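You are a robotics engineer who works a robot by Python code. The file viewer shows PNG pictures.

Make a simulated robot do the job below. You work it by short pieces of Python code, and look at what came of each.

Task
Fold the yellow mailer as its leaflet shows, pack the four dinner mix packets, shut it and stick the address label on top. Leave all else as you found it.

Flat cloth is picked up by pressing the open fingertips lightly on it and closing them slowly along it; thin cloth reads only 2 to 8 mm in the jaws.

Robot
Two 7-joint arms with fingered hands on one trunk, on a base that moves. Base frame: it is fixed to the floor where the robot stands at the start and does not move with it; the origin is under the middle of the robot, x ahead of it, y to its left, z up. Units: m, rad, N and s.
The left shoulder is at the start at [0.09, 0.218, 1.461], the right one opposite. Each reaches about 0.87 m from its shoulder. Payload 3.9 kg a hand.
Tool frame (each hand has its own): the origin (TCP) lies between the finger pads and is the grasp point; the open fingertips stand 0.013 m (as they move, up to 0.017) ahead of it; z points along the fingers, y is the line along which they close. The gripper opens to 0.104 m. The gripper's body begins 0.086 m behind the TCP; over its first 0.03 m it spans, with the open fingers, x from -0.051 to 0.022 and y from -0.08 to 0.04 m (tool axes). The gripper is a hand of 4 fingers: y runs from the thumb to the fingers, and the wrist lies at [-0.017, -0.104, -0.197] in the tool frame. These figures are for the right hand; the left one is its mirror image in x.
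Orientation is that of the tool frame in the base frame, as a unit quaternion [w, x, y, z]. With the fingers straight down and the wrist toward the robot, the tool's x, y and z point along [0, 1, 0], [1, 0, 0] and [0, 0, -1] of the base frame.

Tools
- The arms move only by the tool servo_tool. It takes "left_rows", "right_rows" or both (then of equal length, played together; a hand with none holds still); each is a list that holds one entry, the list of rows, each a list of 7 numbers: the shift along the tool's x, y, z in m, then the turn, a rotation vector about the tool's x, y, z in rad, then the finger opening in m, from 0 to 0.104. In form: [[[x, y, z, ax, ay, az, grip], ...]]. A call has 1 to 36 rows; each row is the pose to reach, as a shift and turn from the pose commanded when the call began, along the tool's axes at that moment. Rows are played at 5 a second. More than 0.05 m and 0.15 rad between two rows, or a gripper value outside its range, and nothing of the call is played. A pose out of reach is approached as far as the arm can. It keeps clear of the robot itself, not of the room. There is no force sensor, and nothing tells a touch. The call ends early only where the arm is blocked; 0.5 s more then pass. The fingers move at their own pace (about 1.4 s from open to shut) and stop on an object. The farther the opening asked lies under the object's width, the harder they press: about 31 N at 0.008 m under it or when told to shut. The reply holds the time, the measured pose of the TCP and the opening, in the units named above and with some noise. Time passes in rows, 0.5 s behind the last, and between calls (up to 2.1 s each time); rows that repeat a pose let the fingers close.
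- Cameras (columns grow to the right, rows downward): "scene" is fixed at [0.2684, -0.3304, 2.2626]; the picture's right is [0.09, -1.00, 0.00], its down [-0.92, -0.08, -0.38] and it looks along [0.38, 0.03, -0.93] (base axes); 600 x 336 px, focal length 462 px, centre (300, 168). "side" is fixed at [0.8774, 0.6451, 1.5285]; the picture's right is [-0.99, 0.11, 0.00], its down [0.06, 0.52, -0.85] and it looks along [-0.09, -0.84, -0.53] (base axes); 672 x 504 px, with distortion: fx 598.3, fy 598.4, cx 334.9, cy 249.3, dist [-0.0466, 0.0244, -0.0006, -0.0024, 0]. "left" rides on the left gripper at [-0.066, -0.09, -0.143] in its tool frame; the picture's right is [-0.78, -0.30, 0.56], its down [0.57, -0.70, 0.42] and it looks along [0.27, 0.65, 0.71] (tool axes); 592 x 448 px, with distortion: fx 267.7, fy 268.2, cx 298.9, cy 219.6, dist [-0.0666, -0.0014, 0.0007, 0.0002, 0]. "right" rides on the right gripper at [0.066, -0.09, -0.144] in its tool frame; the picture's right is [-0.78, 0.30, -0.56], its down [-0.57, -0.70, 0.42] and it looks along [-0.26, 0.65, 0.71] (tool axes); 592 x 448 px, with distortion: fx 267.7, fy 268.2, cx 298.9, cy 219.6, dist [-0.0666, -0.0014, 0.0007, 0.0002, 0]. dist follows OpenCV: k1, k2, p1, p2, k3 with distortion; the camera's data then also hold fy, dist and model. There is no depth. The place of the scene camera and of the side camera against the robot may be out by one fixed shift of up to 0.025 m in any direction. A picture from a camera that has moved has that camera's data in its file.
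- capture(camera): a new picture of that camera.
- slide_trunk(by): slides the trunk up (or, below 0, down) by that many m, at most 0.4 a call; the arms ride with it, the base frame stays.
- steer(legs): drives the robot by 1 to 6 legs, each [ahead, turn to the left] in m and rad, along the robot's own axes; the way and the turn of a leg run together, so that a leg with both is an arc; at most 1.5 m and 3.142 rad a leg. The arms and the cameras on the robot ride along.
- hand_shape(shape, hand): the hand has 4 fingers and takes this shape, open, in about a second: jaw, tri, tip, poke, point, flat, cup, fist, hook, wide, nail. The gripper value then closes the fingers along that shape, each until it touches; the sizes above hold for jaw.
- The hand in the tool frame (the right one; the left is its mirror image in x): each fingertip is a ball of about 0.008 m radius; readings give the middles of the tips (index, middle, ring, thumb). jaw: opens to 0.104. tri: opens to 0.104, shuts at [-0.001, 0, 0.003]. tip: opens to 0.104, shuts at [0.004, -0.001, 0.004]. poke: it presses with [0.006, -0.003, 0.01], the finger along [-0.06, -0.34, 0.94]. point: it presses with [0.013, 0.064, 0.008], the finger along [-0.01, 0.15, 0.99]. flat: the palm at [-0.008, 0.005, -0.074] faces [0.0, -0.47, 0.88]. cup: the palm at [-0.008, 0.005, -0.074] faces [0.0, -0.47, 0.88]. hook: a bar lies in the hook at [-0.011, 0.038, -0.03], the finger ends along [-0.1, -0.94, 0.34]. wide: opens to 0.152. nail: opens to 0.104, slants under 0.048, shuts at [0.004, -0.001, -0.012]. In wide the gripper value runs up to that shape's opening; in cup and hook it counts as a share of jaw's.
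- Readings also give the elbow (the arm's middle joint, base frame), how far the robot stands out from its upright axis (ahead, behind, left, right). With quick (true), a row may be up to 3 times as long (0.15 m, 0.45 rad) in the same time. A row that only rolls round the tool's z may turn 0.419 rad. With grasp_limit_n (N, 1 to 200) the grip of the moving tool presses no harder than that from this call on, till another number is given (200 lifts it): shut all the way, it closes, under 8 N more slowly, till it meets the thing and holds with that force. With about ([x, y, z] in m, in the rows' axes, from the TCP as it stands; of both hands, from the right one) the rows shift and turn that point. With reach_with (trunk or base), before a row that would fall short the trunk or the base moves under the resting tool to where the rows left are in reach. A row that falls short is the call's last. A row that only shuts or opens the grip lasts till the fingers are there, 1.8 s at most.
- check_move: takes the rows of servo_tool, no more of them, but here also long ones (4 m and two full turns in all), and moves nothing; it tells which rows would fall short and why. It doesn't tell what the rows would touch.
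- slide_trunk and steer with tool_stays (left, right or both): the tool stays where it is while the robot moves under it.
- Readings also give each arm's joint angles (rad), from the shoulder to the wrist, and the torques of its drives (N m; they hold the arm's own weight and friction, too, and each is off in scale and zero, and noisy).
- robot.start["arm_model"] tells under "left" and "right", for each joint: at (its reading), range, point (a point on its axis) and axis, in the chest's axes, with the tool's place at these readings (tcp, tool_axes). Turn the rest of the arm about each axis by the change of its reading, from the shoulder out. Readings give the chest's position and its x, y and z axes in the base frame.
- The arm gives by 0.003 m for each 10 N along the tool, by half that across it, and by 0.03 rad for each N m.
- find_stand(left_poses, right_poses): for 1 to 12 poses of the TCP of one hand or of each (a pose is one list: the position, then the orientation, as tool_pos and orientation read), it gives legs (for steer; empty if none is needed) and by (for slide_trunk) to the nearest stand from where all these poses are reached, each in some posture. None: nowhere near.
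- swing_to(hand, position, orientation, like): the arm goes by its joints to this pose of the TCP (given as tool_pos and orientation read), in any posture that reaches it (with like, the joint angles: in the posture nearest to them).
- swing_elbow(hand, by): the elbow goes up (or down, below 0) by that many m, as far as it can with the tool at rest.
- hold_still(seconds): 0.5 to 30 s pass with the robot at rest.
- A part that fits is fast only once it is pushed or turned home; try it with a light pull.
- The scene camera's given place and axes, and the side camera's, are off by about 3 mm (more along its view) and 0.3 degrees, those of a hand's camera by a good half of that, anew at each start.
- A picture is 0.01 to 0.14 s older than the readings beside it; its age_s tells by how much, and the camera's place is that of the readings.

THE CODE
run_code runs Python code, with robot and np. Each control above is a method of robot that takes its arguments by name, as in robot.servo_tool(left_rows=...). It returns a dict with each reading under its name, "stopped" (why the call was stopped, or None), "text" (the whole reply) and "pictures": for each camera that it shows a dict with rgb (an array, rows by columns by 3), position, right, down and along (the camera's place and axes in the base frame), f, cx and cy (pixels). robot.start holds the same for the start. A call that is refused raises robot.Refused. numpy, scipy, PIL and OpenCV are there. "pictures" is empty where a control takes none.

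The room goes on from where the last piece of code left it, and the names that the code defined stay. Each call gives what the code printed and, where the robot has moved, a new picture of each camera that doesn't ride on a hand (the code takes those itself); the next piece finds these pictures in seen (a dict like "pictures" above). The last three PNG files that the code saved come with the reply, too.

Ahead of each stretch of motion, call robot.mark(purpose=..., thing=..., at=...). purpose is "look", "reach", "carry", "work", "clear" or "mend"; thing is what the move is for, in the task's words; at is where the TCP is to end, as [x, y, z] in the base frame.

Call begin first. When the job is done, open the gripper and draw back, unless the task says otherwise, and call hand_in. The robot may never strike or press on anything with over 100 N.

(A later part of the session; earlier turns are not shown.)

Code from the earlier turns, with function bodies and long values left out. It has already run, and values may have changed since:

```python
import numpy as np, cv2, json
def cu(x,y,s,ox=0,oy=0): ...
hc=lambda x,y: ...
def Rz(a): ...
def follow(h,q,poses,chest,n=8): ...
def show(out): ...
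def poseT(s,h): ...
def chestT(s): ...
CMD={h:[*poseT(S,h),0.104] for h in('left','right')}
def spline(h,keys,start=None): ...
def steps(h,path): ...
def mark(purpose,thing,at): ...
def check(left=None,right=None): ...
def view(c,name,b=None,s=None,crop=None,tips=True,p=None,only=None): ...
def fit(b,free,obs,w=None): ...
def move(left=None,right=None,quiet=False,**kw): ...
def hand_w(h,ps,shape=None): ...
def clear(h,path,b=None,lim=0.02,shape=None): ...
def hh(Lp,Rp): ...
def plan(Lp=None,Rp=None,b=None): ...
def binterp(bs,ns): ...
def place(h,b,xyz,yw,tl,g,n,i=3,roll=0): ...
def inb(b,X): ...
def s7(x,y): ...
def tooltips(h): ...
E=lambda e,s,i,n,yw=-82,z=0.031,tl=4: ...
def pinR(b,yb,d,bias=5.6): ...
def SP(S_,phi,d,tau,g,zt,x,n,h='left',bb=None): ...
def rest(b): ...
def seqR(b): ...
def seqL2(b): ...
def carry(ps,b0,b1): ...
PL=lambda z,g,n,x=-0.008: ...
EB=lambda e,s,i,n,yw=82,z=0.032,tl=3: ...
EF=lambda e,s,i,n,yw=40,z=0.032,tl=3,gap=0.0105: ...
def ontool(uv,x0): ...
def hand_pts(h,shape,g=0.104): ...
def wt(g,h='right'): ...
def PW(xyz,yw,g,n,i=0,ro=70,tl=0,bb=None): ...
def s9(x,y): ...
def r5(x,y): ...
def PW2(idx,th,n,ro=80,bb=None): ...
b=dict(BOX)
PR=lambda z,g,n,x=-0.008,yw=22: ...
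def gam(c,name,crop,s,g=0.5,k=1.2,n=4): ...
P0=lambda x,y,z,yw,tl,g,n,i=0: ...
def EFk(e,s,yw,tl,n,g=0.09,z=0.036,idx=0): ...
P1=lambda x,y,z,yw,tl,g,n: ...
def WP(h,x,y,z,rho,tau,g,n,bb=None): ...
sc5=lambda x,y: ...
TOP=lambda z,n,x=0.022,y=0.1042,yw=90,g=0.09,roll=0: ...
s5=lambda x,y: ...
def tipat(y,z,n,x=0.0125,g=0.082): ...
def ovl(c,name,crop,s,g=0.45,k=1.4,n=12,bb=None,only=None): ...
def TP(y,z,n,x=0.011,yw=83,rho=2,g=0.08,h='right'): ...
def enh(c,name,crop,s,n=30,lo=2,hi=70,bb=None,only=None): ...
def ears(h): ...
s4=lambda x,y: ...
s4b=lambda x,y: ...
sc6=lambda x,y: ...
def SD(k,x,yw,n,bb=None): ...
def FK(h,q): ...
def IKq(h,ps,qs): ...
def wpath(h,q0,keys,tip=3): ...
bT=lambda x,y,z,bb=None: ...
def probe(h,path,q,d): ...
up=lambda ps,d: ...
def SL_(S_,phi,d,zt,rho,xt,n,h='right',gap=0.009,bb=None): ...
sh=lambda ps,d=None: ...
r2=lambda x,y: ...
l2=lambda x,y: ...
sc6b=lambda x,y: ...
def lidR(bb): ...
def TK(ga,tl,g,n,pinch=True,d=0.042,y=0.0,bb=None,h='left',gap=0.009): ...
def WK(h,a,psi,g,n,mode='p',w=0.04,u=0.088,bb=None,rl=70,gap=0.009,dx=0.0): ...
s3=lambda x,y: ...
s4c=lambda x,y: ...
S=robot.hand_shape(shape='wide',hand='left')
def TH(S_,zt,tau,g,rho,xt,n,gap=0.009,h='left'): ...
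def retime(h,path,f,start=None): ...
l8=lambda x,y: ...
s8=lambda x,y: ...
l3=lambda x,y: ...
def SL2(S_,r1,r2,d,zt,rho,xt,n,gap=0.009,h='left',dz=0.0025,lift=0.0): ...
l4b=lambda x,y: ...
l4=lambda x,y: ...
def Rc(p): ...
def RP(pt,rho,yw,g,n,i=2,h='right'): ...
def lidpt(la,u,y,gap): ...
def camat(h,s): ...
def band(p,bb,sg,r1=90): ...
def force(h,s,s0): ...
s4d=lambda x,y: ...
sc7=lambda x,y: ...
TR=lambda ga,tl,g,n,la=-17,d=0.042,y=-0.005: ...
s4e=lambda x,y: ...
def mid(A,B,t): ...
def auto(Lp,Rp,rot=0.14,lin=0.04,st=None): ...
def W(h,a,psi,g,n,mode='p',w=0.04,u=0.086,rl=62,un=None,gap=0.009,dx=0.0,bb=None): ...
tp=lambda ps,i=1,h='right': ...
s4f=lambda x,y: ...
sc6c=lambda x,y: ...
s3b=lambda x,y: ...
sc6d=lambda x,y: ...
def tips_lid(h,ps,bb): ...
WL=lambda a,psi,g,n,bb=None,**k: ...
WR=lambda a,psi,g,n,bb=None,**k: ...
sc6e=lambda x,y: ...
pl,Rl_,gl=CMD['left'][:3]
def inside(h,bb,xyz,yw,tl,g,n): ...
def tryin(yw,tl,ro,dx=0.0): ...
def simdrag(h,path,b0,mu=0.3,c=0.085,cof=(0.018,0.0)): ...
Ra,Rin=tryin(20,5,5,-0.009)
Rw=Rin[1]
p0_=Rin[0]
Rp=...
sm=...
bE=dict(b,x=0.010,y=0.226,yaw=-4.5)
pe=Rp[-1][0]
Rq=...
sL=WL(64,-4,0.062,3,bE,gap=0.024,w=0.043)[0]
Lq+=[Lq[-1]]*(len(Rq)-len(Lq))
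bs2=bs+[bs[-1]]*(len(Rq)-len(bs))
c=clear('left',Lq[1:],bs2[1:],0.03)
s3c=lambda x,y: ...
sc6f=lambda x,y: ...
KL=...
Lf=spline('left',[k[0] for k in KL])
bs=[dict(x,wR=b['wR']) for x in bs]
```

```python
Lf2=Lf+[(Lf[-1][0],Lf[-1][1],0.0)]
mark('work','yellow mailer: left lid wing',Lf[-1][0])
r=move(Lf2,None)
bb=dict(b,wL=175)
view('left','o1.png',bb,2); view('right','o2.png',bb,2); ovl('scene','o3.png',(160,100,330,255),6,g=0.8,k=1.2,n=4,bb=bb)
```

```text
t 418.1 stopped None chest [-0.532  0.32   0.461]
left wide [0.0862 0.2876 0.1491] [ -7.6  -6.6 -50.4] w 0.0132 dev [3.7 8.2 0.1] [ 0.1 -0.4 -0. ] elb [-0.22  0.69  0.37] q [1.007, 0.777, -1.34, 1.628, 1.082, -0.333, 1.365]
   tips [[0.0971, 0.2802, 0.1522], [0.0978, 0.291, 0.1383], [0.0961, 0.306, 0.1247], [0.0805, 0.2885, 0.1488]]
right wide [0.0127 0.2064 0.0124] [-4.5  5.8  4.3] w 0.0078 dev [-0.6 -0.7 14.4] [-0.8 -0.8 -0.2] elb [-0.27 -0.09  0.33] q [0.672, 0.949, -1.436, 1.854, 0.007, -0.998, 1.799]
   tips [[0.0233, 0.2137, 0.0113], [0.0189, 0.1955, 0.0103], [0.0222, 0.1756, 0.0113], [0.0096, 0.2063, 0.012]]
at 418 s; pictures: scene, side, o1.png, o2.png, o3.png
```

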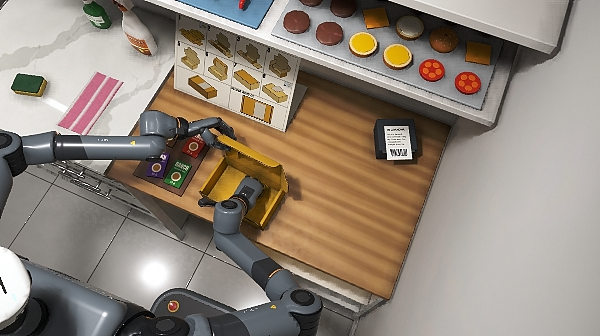

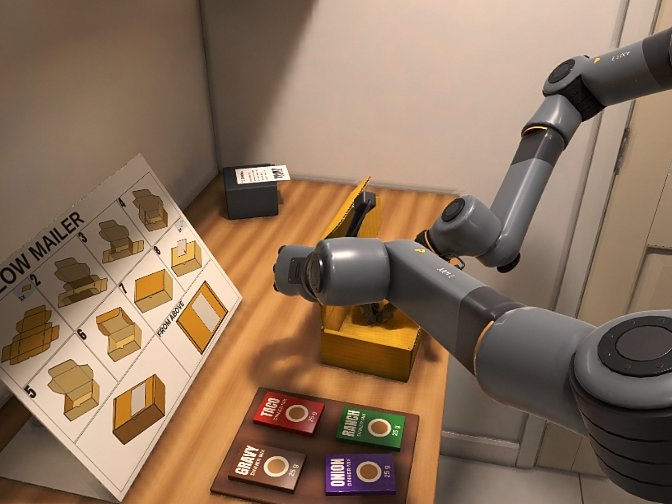

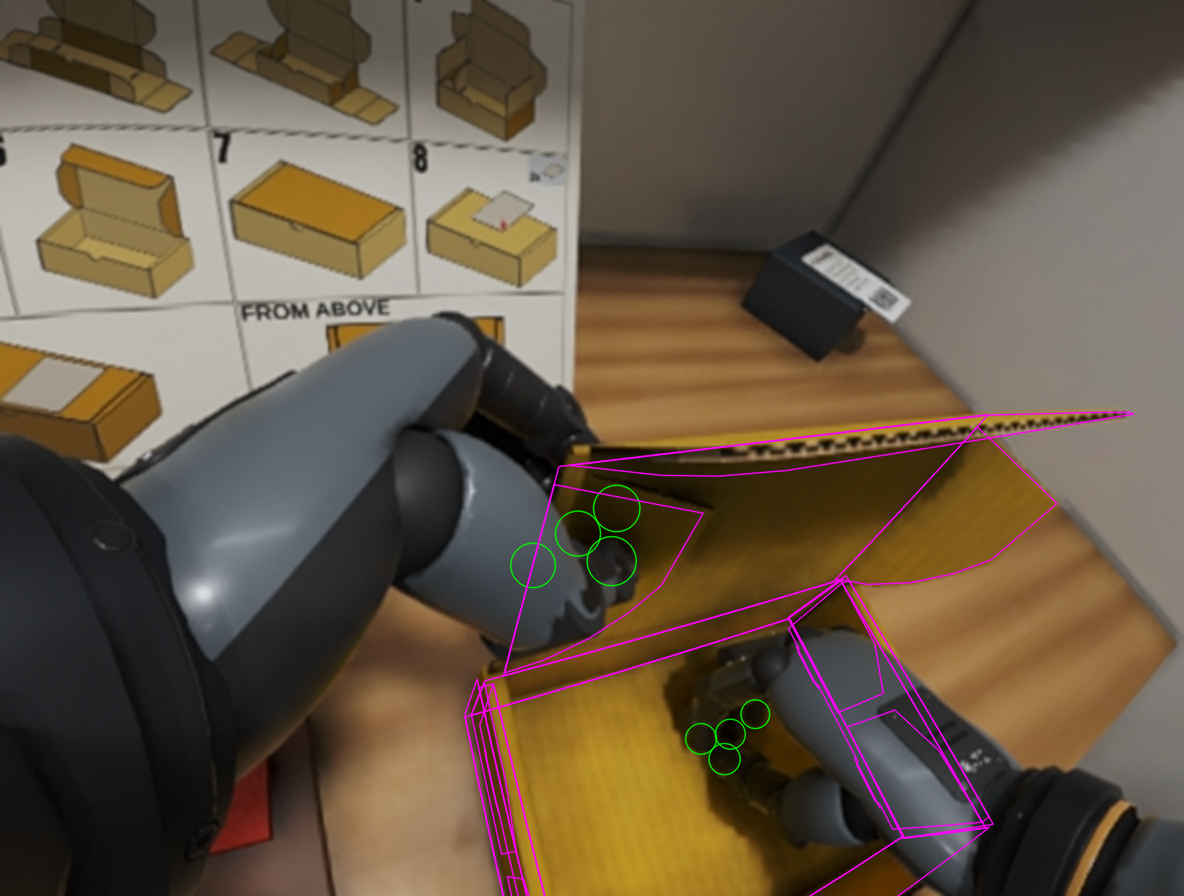

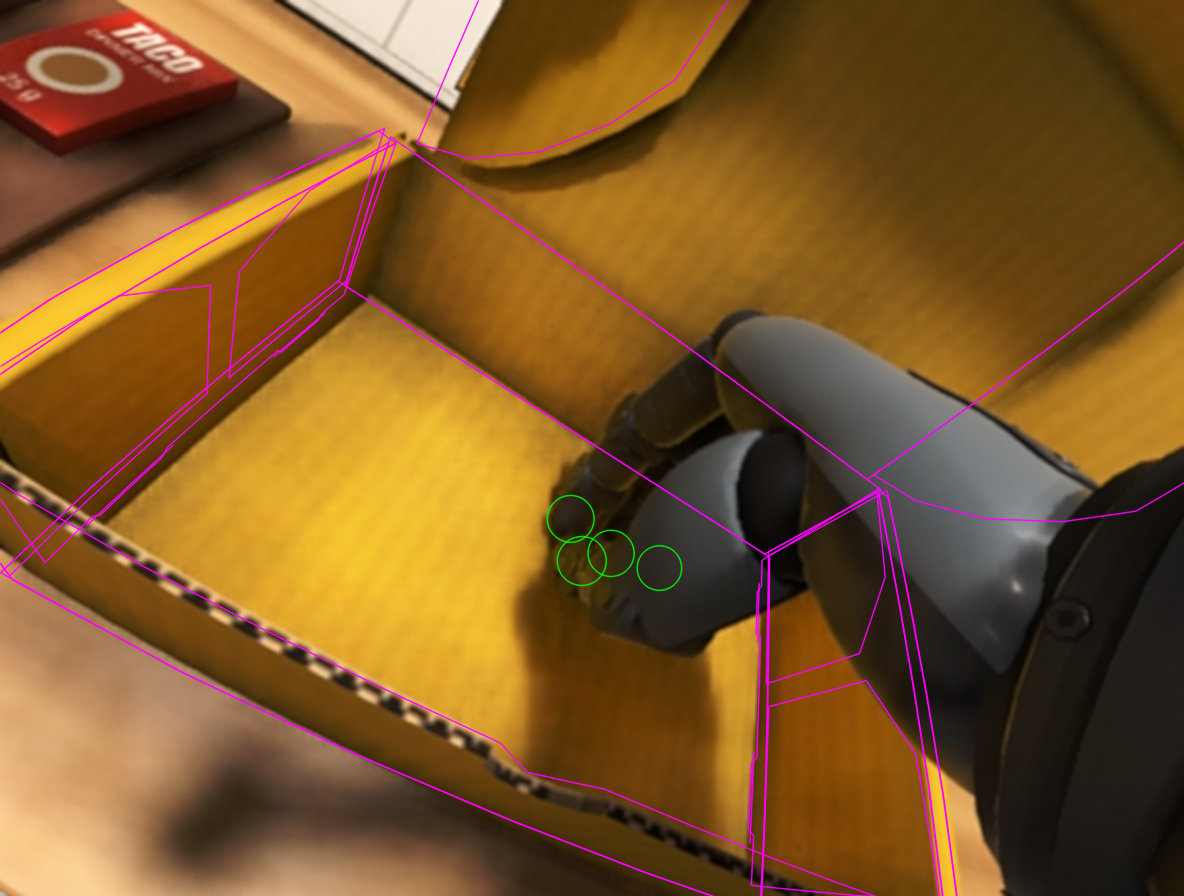

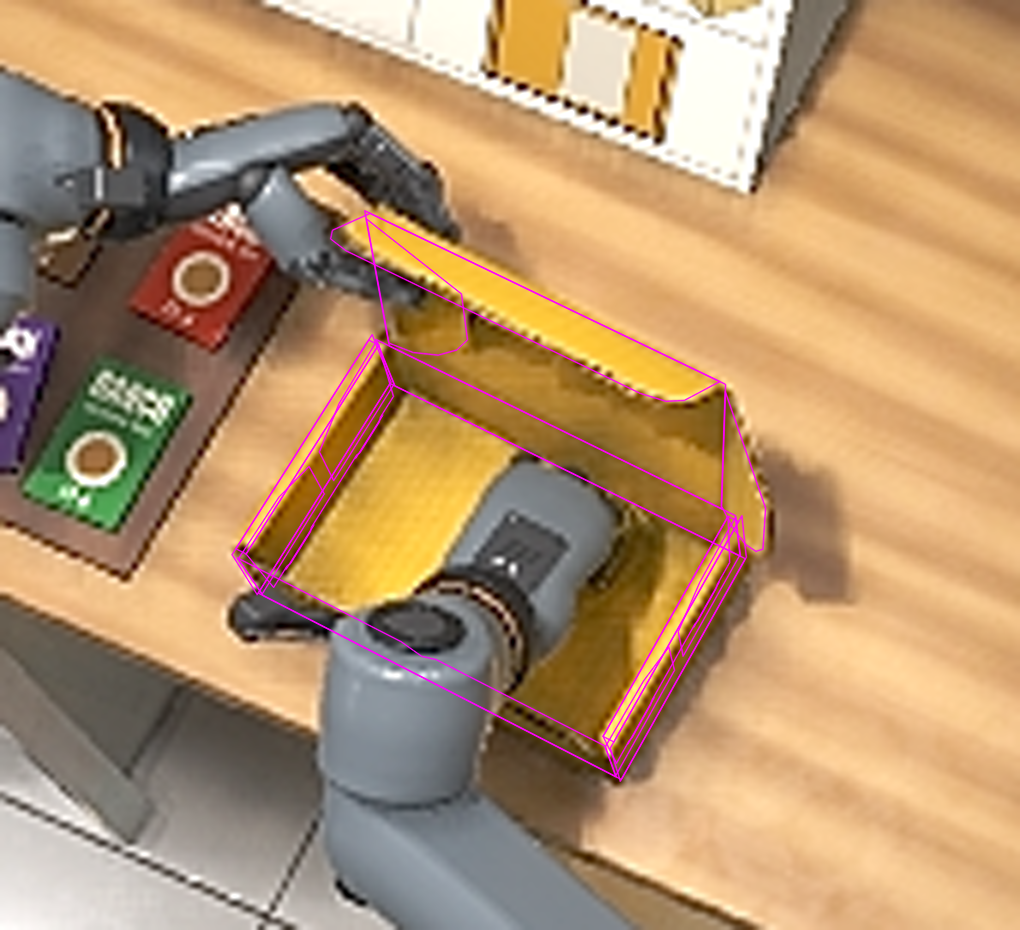

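```python
b.update(x=0.006,y=0.2195,yaw=-4.6)
KL=[WL(150,-8,0.024,2,w=0.036),WL(116,-8,0.042,2,w=0.038),WL(85,-4,0.048,2,w=0.042,gap=0.016),WL(80,2,0.046,2,w=0.056,gap=0.032)]
Lf=spline('left',[k[0] for k in KL])
print(steps('left',Lf))
mark('clear','yellow mailer: left lid wing',Lf[-1][0])
r=move(Lf,None)
b['wL']=90
view('left','o1.png',b,2); view('right','o2.png',b,2); ovl('scene','o3.png',(160,100,330,255),6,g=0.8,k=1.2,n=4)
```

```text
(np.float64(0.016820659953713974), 0.06283185307179585)
t 420.8 stopped None chest [-0.532  0.317  0.46 ]
left wide [0.0719 0.3558 0.1511] [ -2.7  -6.7 -49.9] w 0.0446 dev [-3.2  0.5  0.6] [-0.2 -0.3 -0.1] elb [-0.26  0.74  0.39] q [0.929, 0.977, -1.325, 1.777, 0.967, -0.302, 1.491]
   tips [[0.1027, 0.3442, 0.1527], [0.1015, 0.3583, 0.1363], [0.1, 0.3751, 0.1237], [0.0405, 0.3552, 0.1525]]
right wide [0.0124 0.2065 0.0126] [-4.2  5.8  4.7] w 0.0065 dev [-0.9 -0.6 14.6] [-0.4 -0.8  0.1] elb [-0.27 -0.1   0.33] q [0.674, 0.948, -1.436, 1.855, 0.01, -0.997, 1.796]
   tips [[0.0229, 0.2138, 0.0116], [0.0186, 0.1956, 0.0104], [0.022, 0.1757, 0.0112], [0.0093, 0.2064, 0.0122]]
at 421 s; pictures: scene, side, o1.png, o2.png, o3.png
```

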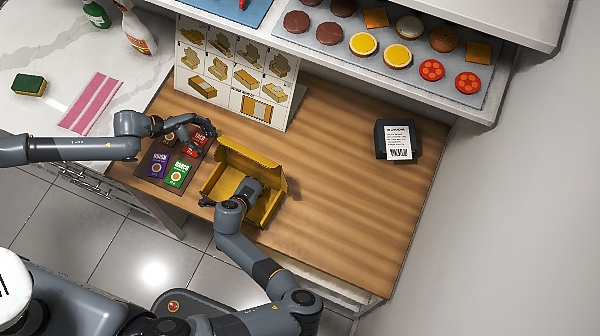

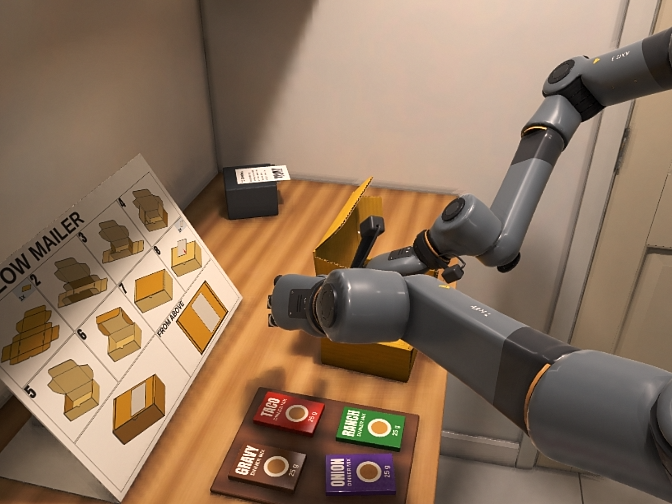

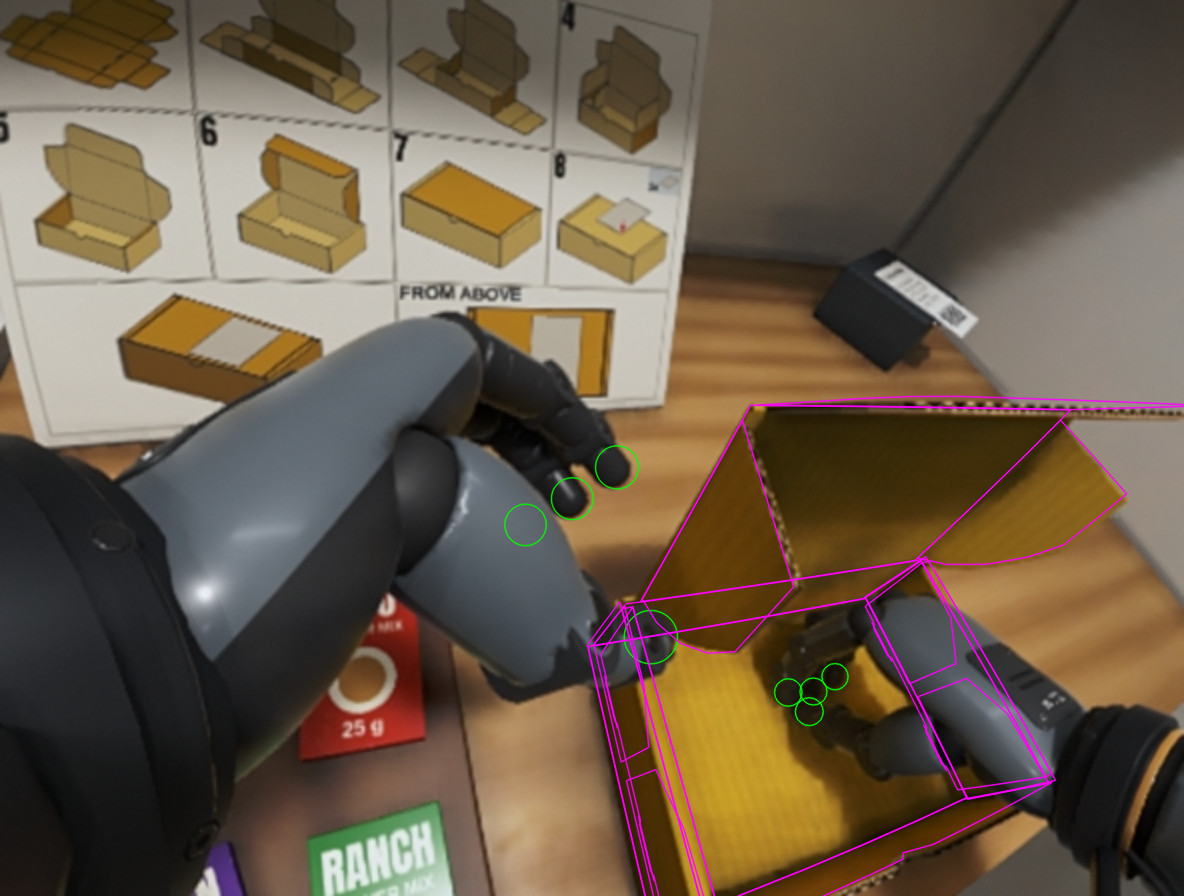

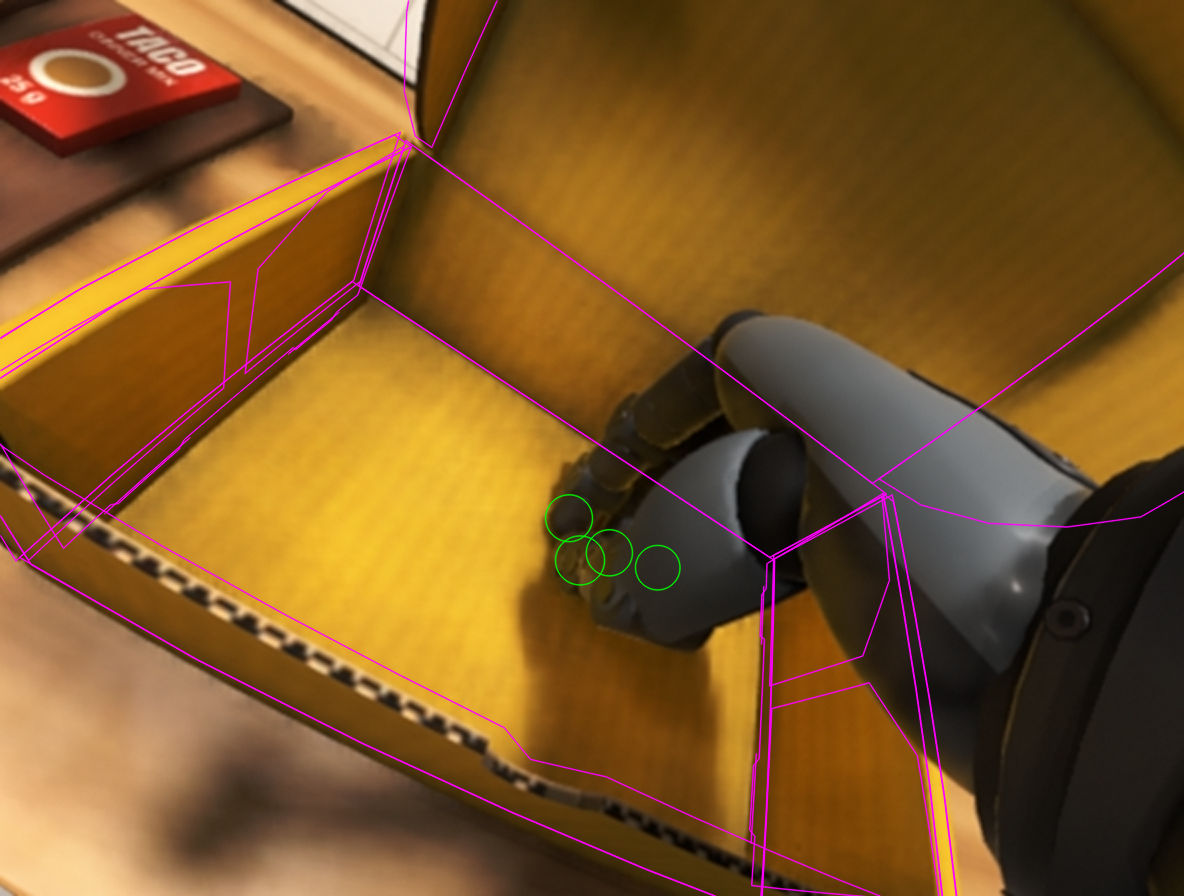

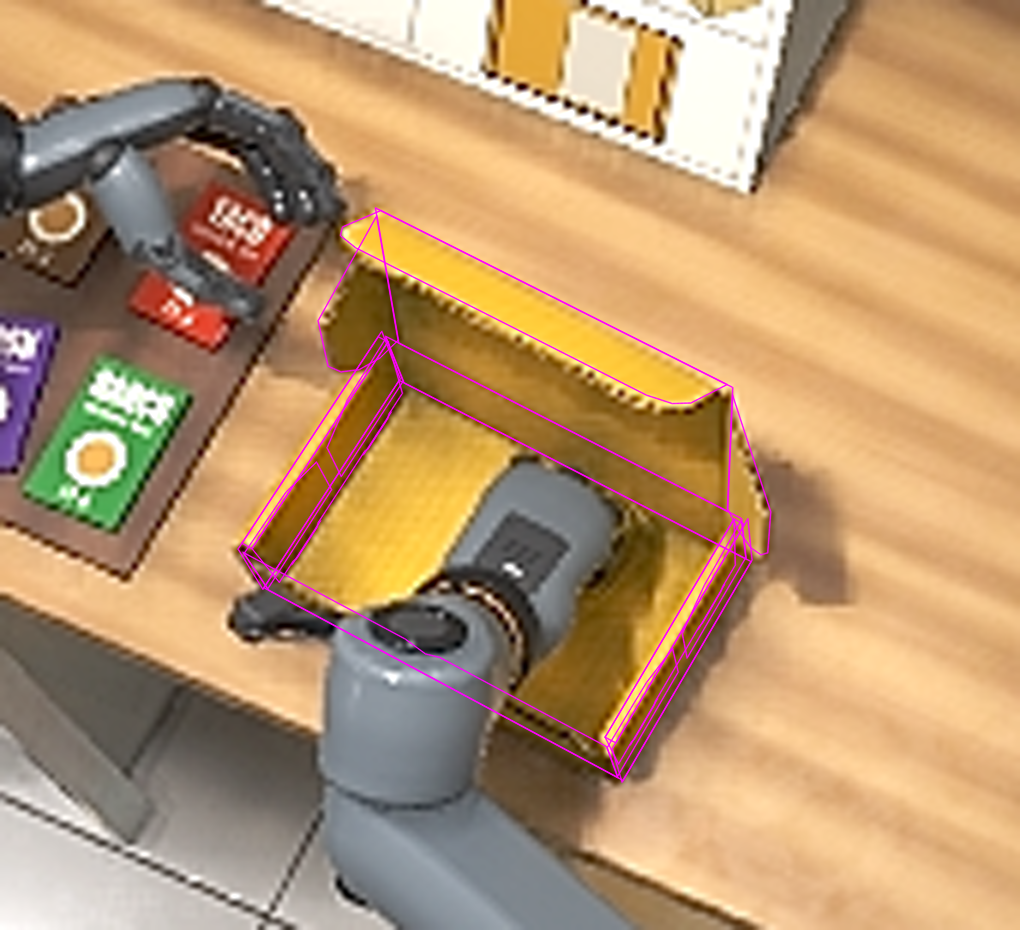

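```python
b.update(x=0.005,y=0.2198,yaw=-4.4,wL=91,wR=41)
cp,cR=chestT(S); pl,Rl_,gl=CMD['left'][:3]; pr,Rr,gr=CMD['right'][:3]
qn=np.array(S['right_joint angles']); ql=np.array(S['left_joint angles'])
sR=WR(41,-9,0.064,3,gap=0.013,w=0.045)[0]
qe=IKq('right',sR,np.array([0.35,1.26,-0.9,1.62,-0.28,0.3,2.57])); dq=qe[4:]-qn[4:]
t0_=tp(poseT(S,'right')+(gr,),3)
keys=[(t0_+np.array([-0.004,-0.003,0.012]),qn[4:],0.006,2),(bT(-0.025,-0.055,0.088),qn[4:]+0.12*dq,0.008,3),(bT(-0.04,-0.15,0.11),qn[4:]+0.45*dq,0.016,4),(bT(-0.012,-0.20,0.135),qn[4:]+0.8*dq,0.04,4),(tp(sR,3)+np.array([0.006,-0.028,0]),qe[4:],0.062,4)]
Ra,Q=wpath('right',qn,keys,3)
Rp=Ra[:13]+spline('right',[(Ra[15][0],mid(Ra[15][1],sR[1],0.6),Ra[15][2],3),(sR[0]+np.array([0.004,-0.014,0]),sR[1],0.064,2),sR[:3]+(2,)],start=Ra[12])
Lin=place('left',b,(0.004,0.012,0.035),0,5,0.006,3,None,-5)
qe=IKq('left',Lin,np.array([0.6,0.7,-1.3,1.9,0.1,-1.0,1.4])); dq=qe[4:]-ql[4:]; print(qe.round(2))
t1_=tp((pl,Rl_,gl),3)
keys=[(bT(-0.02,0.155,0.135),ql[4:]+0.12*dq,0.02,4),(bT(-0.05,0.125,0.11),ql[4:]+0.45*dq,0.008,4),(bT(-0.045,0.06,0.092),ql[4:]+0.8*dq,0.006,4),(tp(Lin,3),qe[4:],0.006,4)]
La,Q=wpath('left',ql,keys,3)
Lp=La[:12]+spline('left',[(Lin[0]+np.array([-0.014,0.008,0.018]),mid(La[13][1],Lin[1],0.6),0.006,2),(Lin[0]+np.array([0.002,0,-0.016]),Lin[1],0.006,3),(Lin[0]+np.array([0.002,0,-0.040]),Lin[1],0.006,3)],start=La[11])
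plan(Lp,Rp,b); clear('left',Lp[:-4],b); clear('right',Rp[3:-2],b)
show(follow('left',ql,[x[:2] for x in Lp],chestT(S),2)[::3]); show(follow('right',qn,[x[:2] for x in Rp],chestT(S),2)[::3])
```

```text
[ 0.74  0.31 -1.33  1.52  0.05 -1.15  1.49]
left n 20 steps [0.035 0.092]
  err 0.000 ymin 0.27 marg 0.46
  q [ 0.88  0.32 -1.56  1.42  0.12 -1.04  1.71] err 0.000 elb [-0.23  0.58  0.29] wr [-0.11  0.27  0.18] ymin 0.27 marg 0.72 j2
right n 20 steps [0.033 0.127]
  err 0.000 ymin -0.19 marg 0.33
  q [ 1.05  1.29 -1.8   1.38  0.46  0.65  2.09] err 0.000 elb [-0.27 -0.14  0.45] wr [ 0.01 -0.11  0.25] ymin -0.14 marg 0.77 j3
every row is in reach
left 
  left near: wL -3mm(rpip@11), F 7mm(tm@14), B 8mm(rpip@16), lid 9mm(ipip@16), table -17mm(mtip@19), base -7mm(mtip@17)
  right near: table 5mm(ttip@0), base 1mm(ttip@0), F 10mm(tm@2), B 7mm(rpip@0), lid 9mm(ipip@0), rR 20mm(rtip@5), IR 20mm(rtip@5), SR 20mm(rtip@5), wR 4mm(ttip@19)
  hand-hand (np.float64(0.134), 'ttip', 'cam', 0)
  left near: wL -3mm(rpip@11), F 7mm(tm@14), B 11mm(rpip@15), lid 11mm(rpip@15), table 17mm(mtip@15), base 13mm(mtip@15)
  right near: rR 20mm(rtip@2), IR 20mm(rtip@2), SR 20mm(rtip@2), wR 7mm(rpip@3)
  q [ 0.92  0.99 -1.33  1.8   0.96 -0.31  1.49] err 0.000 elb [-0.27  0.75  0.38] wr [-0.02  0.52  0.28] ymin 0.49 marg 0.71 j4
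  q [ 0.88  1.1  -1.35  1.96  0.86 -0.4   1.49] err 0.000 elb [-0.29  0.77  0.39] wr [-0.06  0.53  0.28] ymin 0.50 marg 0.55 j4
  q [ 0.88  1.05 -1.38  2.05  0.64 -0.6   1.5 ] err 0.000 elb [-0.28  0.76  0.38] wr [-0.09  0.48  0.29] ymin 0.46 marg 0.47 j4
  q [ 0.9   0.88 -1.43  2.02  0.38 -0.83  1.52] err 0.000 elb [-0.26  0.72  0.36] wr [-0.11  0.41  0.29] ymin 0.39 marg 0.49 j4
  q [ 0.92  0.61 -1.5   1.85  0.2  -1.05  1.59] err 0.000 elb [-0.23  0.66  0.32] wr [-0.13  0.33  0.26] ymin 0.32 marg 0.67 j4
  q [ 0.91  0.37 -1.53  1.54  0.16 -1.1   1.68] err 0.000 elb [-0.23  0.59  0.3 ] wr [-0.11  0.28  0.21] ymin 0.27 marg 0.77 j2
  q [ 0.89  0.33 -1.56  1.44  0.13 -1.04  1.71] err 0.000 elb [-0.23  0.58  0.29] wr [-0.11  0.27  0.18] ymin 0.27 marg 0.73 j2
  q [ 0.67  0.96 -1.43  1.87  0.01 -1.    1.8 ] err 0.000 elb [-0.28 -0.1   0.33] wr [-0.11  0.18  0.2 ] ymin -0.10 marg 0.64 j4
  q [ 0.64  1.19 -1.37  2.09 -0.01 -0.89  1.82] err 0.000 elb [-0.3  -0.14  0.37] wr [-0.14  0.14  0.25] ymin -0.14 marg 0.43 j4
  q [ 0.53  1.5  -1.29  2.18 -0.02 -0.55  1.92] err 0.000 elb [-0.36 -0.18  0.44] wr [-0.15  0.05  0.28] ymin -0.18 marg 0.33 j4
  q [ 0.51  1.69 -1.27  2.07  0.08 -0.12  1.96] err 0.000 elb [-0.38 -0.19  0.48] wr [-0.13 -0.05  0.29] ymin -0.19 marg 0.45 j4
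  q [ 1.07  1.64 -1.84  1.78  0.15  0.31  2.08] err 0.000 elb [-0.35 -0.17  0.5 ] wr [-0.08 -0.11  0.29] ymin -0.18 marg 0.72 j3
  q [ 1.04  1.39 -1.81  1.41  0.34  0.67  2.12] err 0.000 elb [-0.29 -0.15  0.46] wr [-0.01 -0.14  0.26] ymin -0.17 marg 0.76 j3
  q [ 1.02  1.29 -1.76  1.35  0.42  0.66  2.12] err 0.000 elb [-0.27 -0.14  0.44] wr [ 0.02 -0.11  0.25] ymin -0.15 marg 0.80 j3
at 421 s; pictures: scene, side
```

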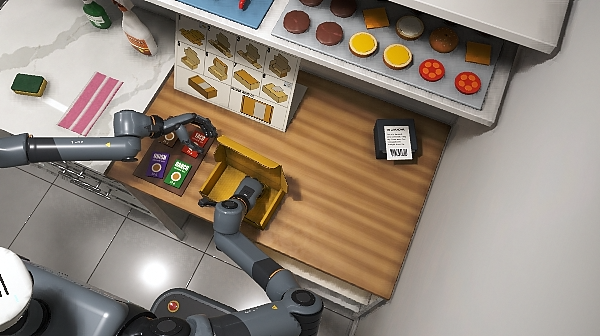

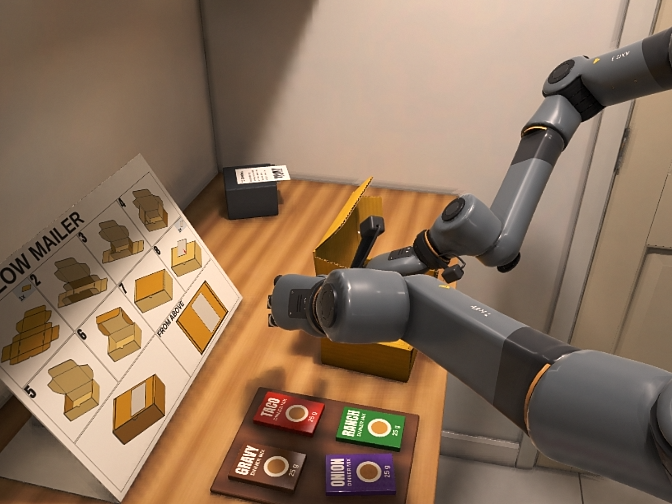

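```python
qe=IKq('right',sR,np.array([0.35,1.26,-0.9,1.62,-0.28,0.3,2.57])); dq=qe[4:]-qn[4:]
keys=[(t0_+np.array([-0.004,-0.003,0.012]),qn[4:],0.006,2),(bT(-0.032,-0.05,0.088),qn[4:]+0.1*dq,0.006,3),(bT(-0.05,-0.15,0.108),qn[4:]+0.45*dq,0.014,4),(bT(-0.015,-0.20,0.135),qn[4:]+0.8*dq,0.04,4),(tp(sR,3)+np.array([0.006,-0.028,0]),qe[4:],0.062,4)]
Ra,Q=wpath('right',qn,keys,3)
Rp=Ra[:13]+spline('right',[(Ra[15][0],mid(Ra[15][1],sR[1],0.6),Ra[15][2],3),(sR[0]+np.array([0.004,-0.014,0]),sR[1],0.064,2),sR[:3]+(2,)],start=Ra[12])
qe=IKq('left',Lin,np.array([0.6,0.7,-1.3,1.9,0.1,-1.0,1.4])); dq=qe[4:]-ql[4:]
keys=[(bT(-0.025,0.155,0.135),ql[4:]+0.12*dq,0.02,4),(bT(-0.066,0.12,0.11),ql[4:]+0.45*dq,0.008,4),(bT(-0.056,0.04,0.096),ql[4:]+0.82*dq,0.006,4),(tp(Lin,3),qe[4:],0.006,4)]
La,Q=wpath('left',ql,keys,3)
Lp=La[:12]+spline('left',[(Lin[0]+np.array([-0.014,0.002,0.022]),mid(La[13][1],Lin[1],0.6),0.006,2),(Lin[0]+np.array([0.002,0,-0.016]),Lin[1],0.006,3),(Lin[0]+np.array([0.002,0,-0.040]),Lin[1],0.006,3)],start=La[11])
check(Lp,Rp); hh(Lp,Rp); c=[clear('left',Lp[:-4],b),clear('right',Rp[2:-2],b)]
if min(v[0] for x in c for v in x.values())>0.007:
    mark('reach','yellow mailer: right lid wing, left hand pins the floor',Rp[-1][0])
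    r=move(Lp,Rp)
    view('right','o1.png',b,2); view('left','o2.png',b,2); ovl('scene','o3.png',(160,100,330,255),6,g=0.8,k=1.2,n=4)
```

```text
left n 20 steps [0.035 0.104]
  err 0.000 ymin 0.27 marg 0.42
  q [ 0.88  0.32 -1.56  1.42  0.12 -1.04  1.71] err 0.000 elb [-0.23  0.58  0.29] wr [-0.11  0.27  0.18] ymin 0.27 marg 0.72 j2
right n 20 steps [0.033 0.127]
  err 0.000 ymin -0.19 marg 0.31
  q [ 1.05  1.29 -1.8   1.38  0.46  0.65  2.09] err 0.000 elb [-0.27 -0.14  0.45] wr [ 0.01 -0.11  0.25] ymin -0.14 marg 0.77 j3
every row is in reach
left 
  hand-hand (np.float64(0.134), 'ttip', 'cam', 0)
  left near: wL 9mm(rpip@10), F 9mm(tm@14), B 11mm(rpip@15), lid 11mm(rpip@15), table 18mm(mtip@15), base 14mm(mtip@15)
  right near: F 9mm(tm@0), lid 18mm(rpip@0), rR 19mm(rtip@3), IR 19mm(rtip@3), wR 16mm(rpip@4)
t 426.3 stopped None chest [-0.534  0.318  0.462]
left wide [0.0117 0.2288 0.0121] [-5.1  6.2 -5.2] w 0.0084 dev [-0.2 -2.7 17.1] [-0.3 -1.2 -0.7] elb [-0.22  0.59  0.29] q [0.895, 0.333, -1.552, 1.461, 0.115, -1.052, 1.71]
   tips [[0.018, 0.2206, 0.012], [0.0203, 0.2394, 0.0103], [0.0249, 0.2576, 0.0111], [0.0092, 0.2287, 0.013]]
right wide [0.0909 0.0791 0.1498] [ 7.4 -2.6 57. ] w 0.0631 dev [ 0.2 -0.9  1.4] [-0.3 -0.1 -0. ] elb [-0.27 -0.14  0.44] q [0.977, 1.285, -1.7, 1.346, 0.363, 0.656, 2.152]
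   tips [[0.1289, 0.0932, 0.1534], [0.1304, 0.0816, 0.1363], [0.1308, 0.0674, 0.1205], [0.0506, 0.0765, 0.1502]]
at 426 s; pictures: scene, side, o1.png, o2.png, o3.png
```

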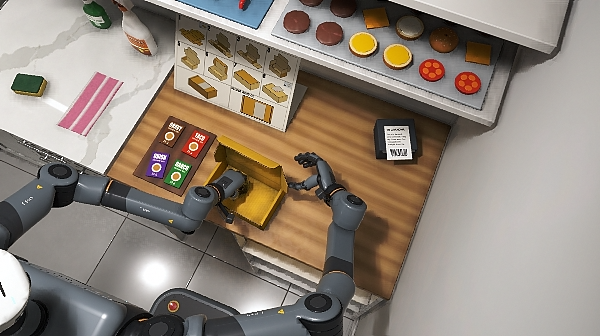

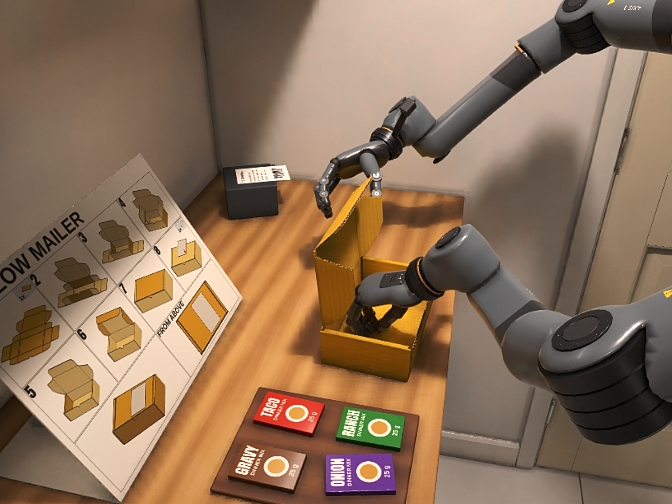

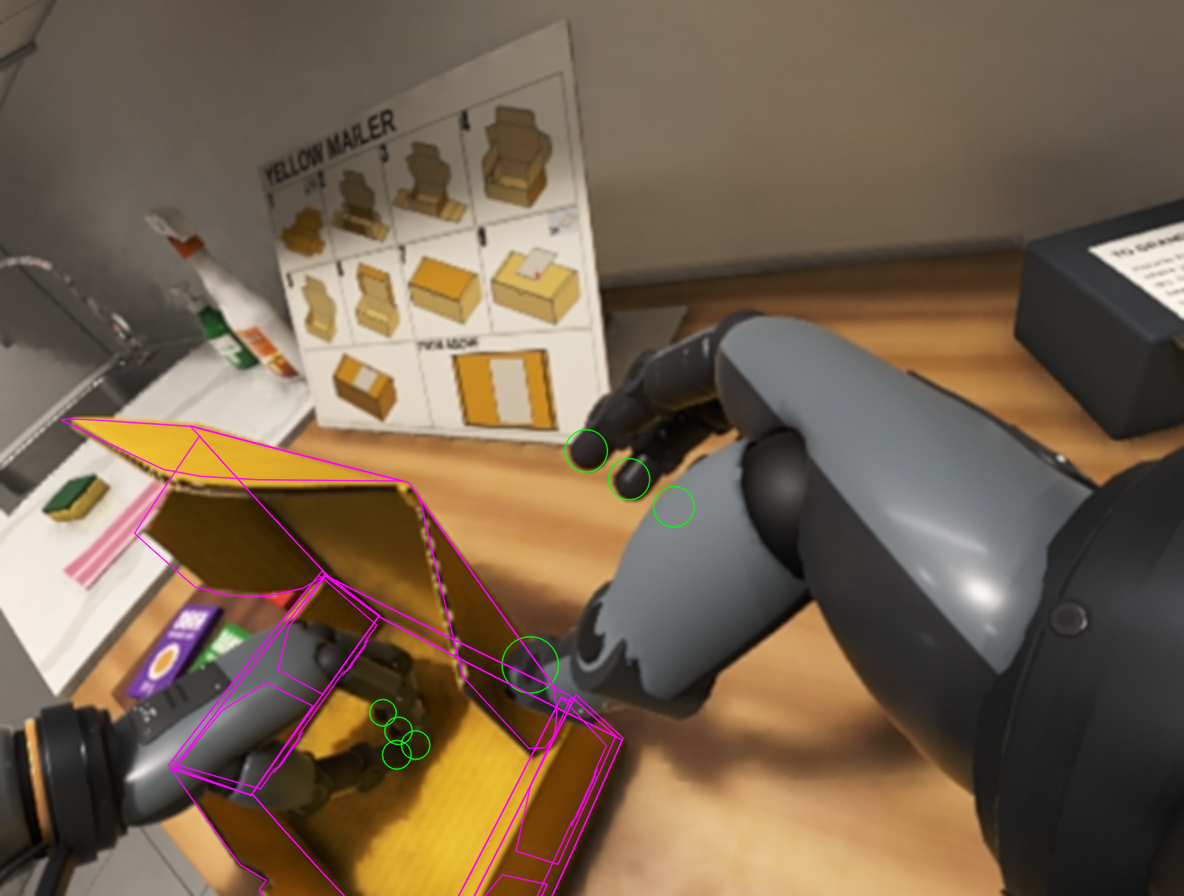

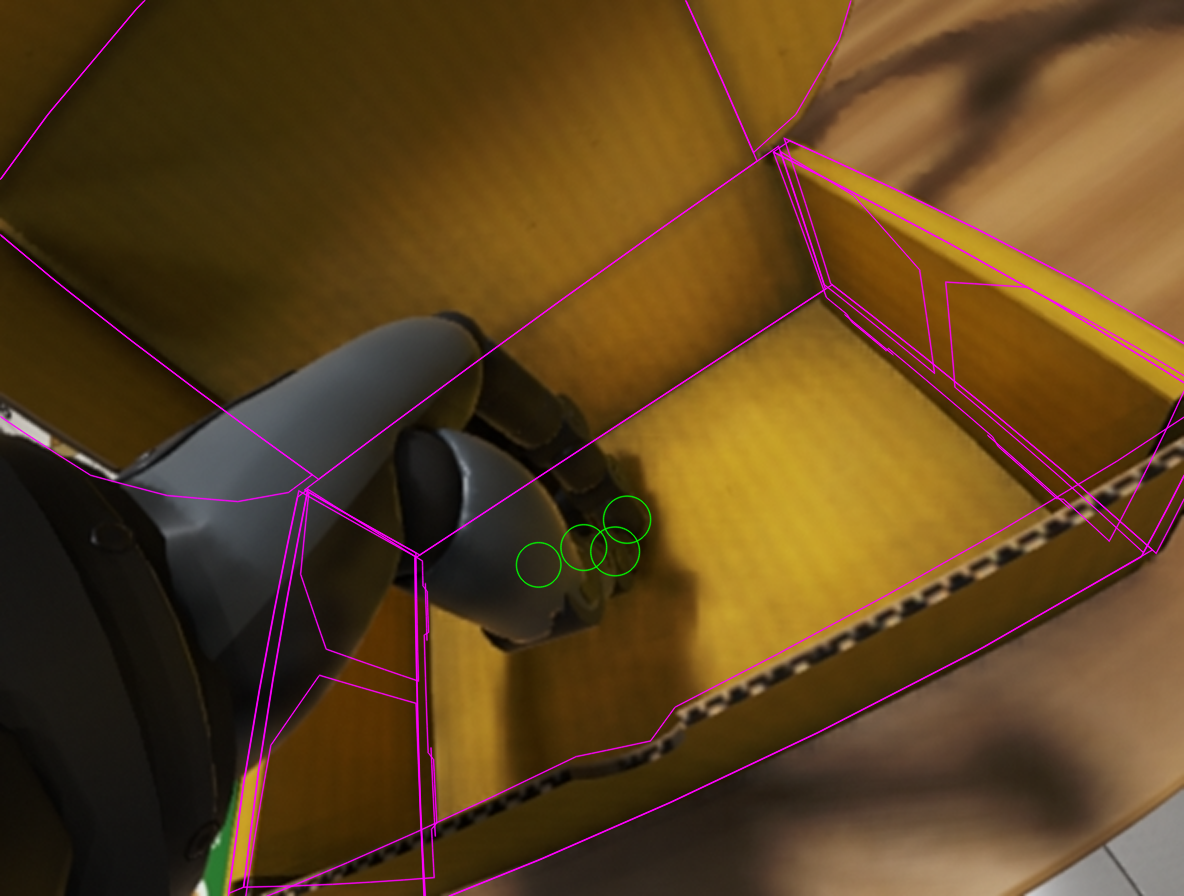

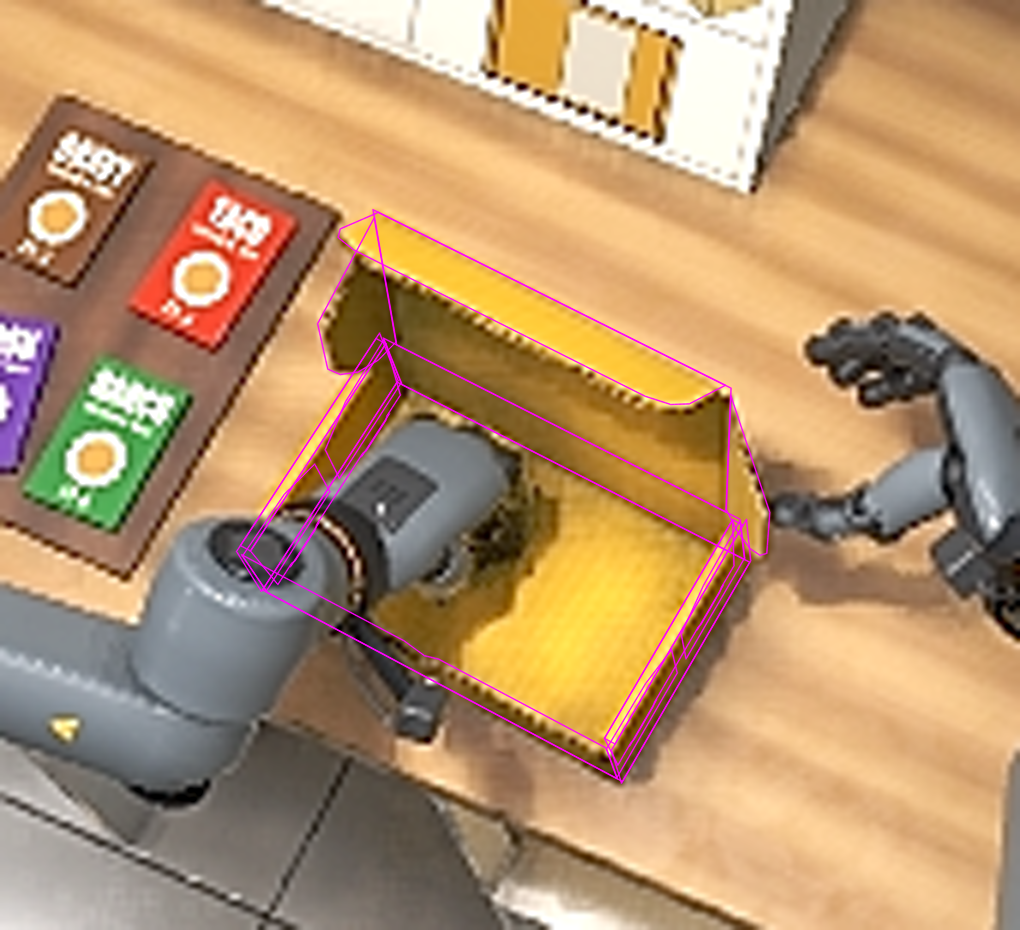

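```python
KR=[WR(44,-9,0.062,1,w=0.046),WR(66,-9,0.056,3,w=0.047),WR(91,-9,0.050,3,w=0.044),WR(118,-10,0.037,3,w=0.040),WR(146,-10,0.024,3,w=0.035),WR(176,-4,0.003,4,w=0.032)]
Rf=spline('right',[k[0] for k in KR]); bs=[dict(x,wL=b['wL']) for x in binterp([b]+[k[1] for k in KR],[k[0][3] for k in KR])]
plan(None,Rf,bs); print([tips_lid('right',x,b)[[0,1,3]].tolist() for x in Rf[6::3]])
mark('work','yellow mailer: right lid wing',Rf[-1][0])
r=move(None,Rf+[(Rf[-1][0],Rf[-1][1],0.0)])
bb=dict(b,wR=175)
view('right','o1.png',bb,2); view('left','o2.png',bb,2); ovl('side','o3.png',(260,130,480,400),4,g=0.8,k=1.2,n=4,bb=bb)
```

```text
right n 17 steps [0.007 0.036]
  err 0.000 ymin -0.15 marg 0.86
  q [ 0.86  1.32 -1.51  1.65  0.46  0.3   2.03] err 0.000 elb [-0.29 -0.15  0.43] wr [-0.02 -0.03  0.25] ymin -0.15 marg 0.86 j4
every row is in reach
right 
  right near: wR -2mm(ttip@1), lid -3mm(itip@16)
  hand-hand (np.float64(0.092), 'imcp', 'ttip', 16)
[[[0.018, -0.012, 0.094], [0.022, -0.001, 0.078], [-0.044, 0.008, 0.083]], [[0.01, -0.029, 0.093], [0.014, -0.018, 0.077], [-0.04, -0.011, 0.083]], [[0.01, -0.038, 0.092], [0.014, -0.028, 0.076], [-0.027, -0.024, 0.083]], [[0.007, -0.038, 0.09], [0.01, -0.028, 0.075], [-0.013, -0.031, 0.083]]]
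t 431.5 stopped None chest [-0.533  0.319  0.462]
left wide [0.0122 0.2283 0.0128] [-4.9  6.1 -5.3] w 0.0071 dev [ 0.3 -3.1 17.8] [-0.4 -1.1 -0.5] elb [-0.22  0.59  0.29] q [0.897, 0.333, -1.552, 1.461, 0.113, -1.054, 1.71]
   tips [[0.0218, 0.219, 0.0125], [0.0204, 0.2385, 0.0105], [0.0243, 0.2572, 0.0107], [0.0088, 0.2287, 0.0124]]
right wide [0.0748 0.1467 0.1497] [ 2.5 -2.5 56.4] w 0.0163 dev [ 0.2 -0.5  0.3] [-0.3 -0.3  0.1] elb [-0.29 -0.15  0.43] q [0.853, 1.323, -1.504, 1.656, 0.447, 0.302, 2.033]
   tips [[0.0883, 0.1538, 0.1544], [0.0885, 0.1448, 0.1377], [0.0854, 0.1306, 0.1243], [0.0652, 0.1469, 0.1495]]
at 432 s; pictures: scene, side, o1.png, o2.png, o3.png
```

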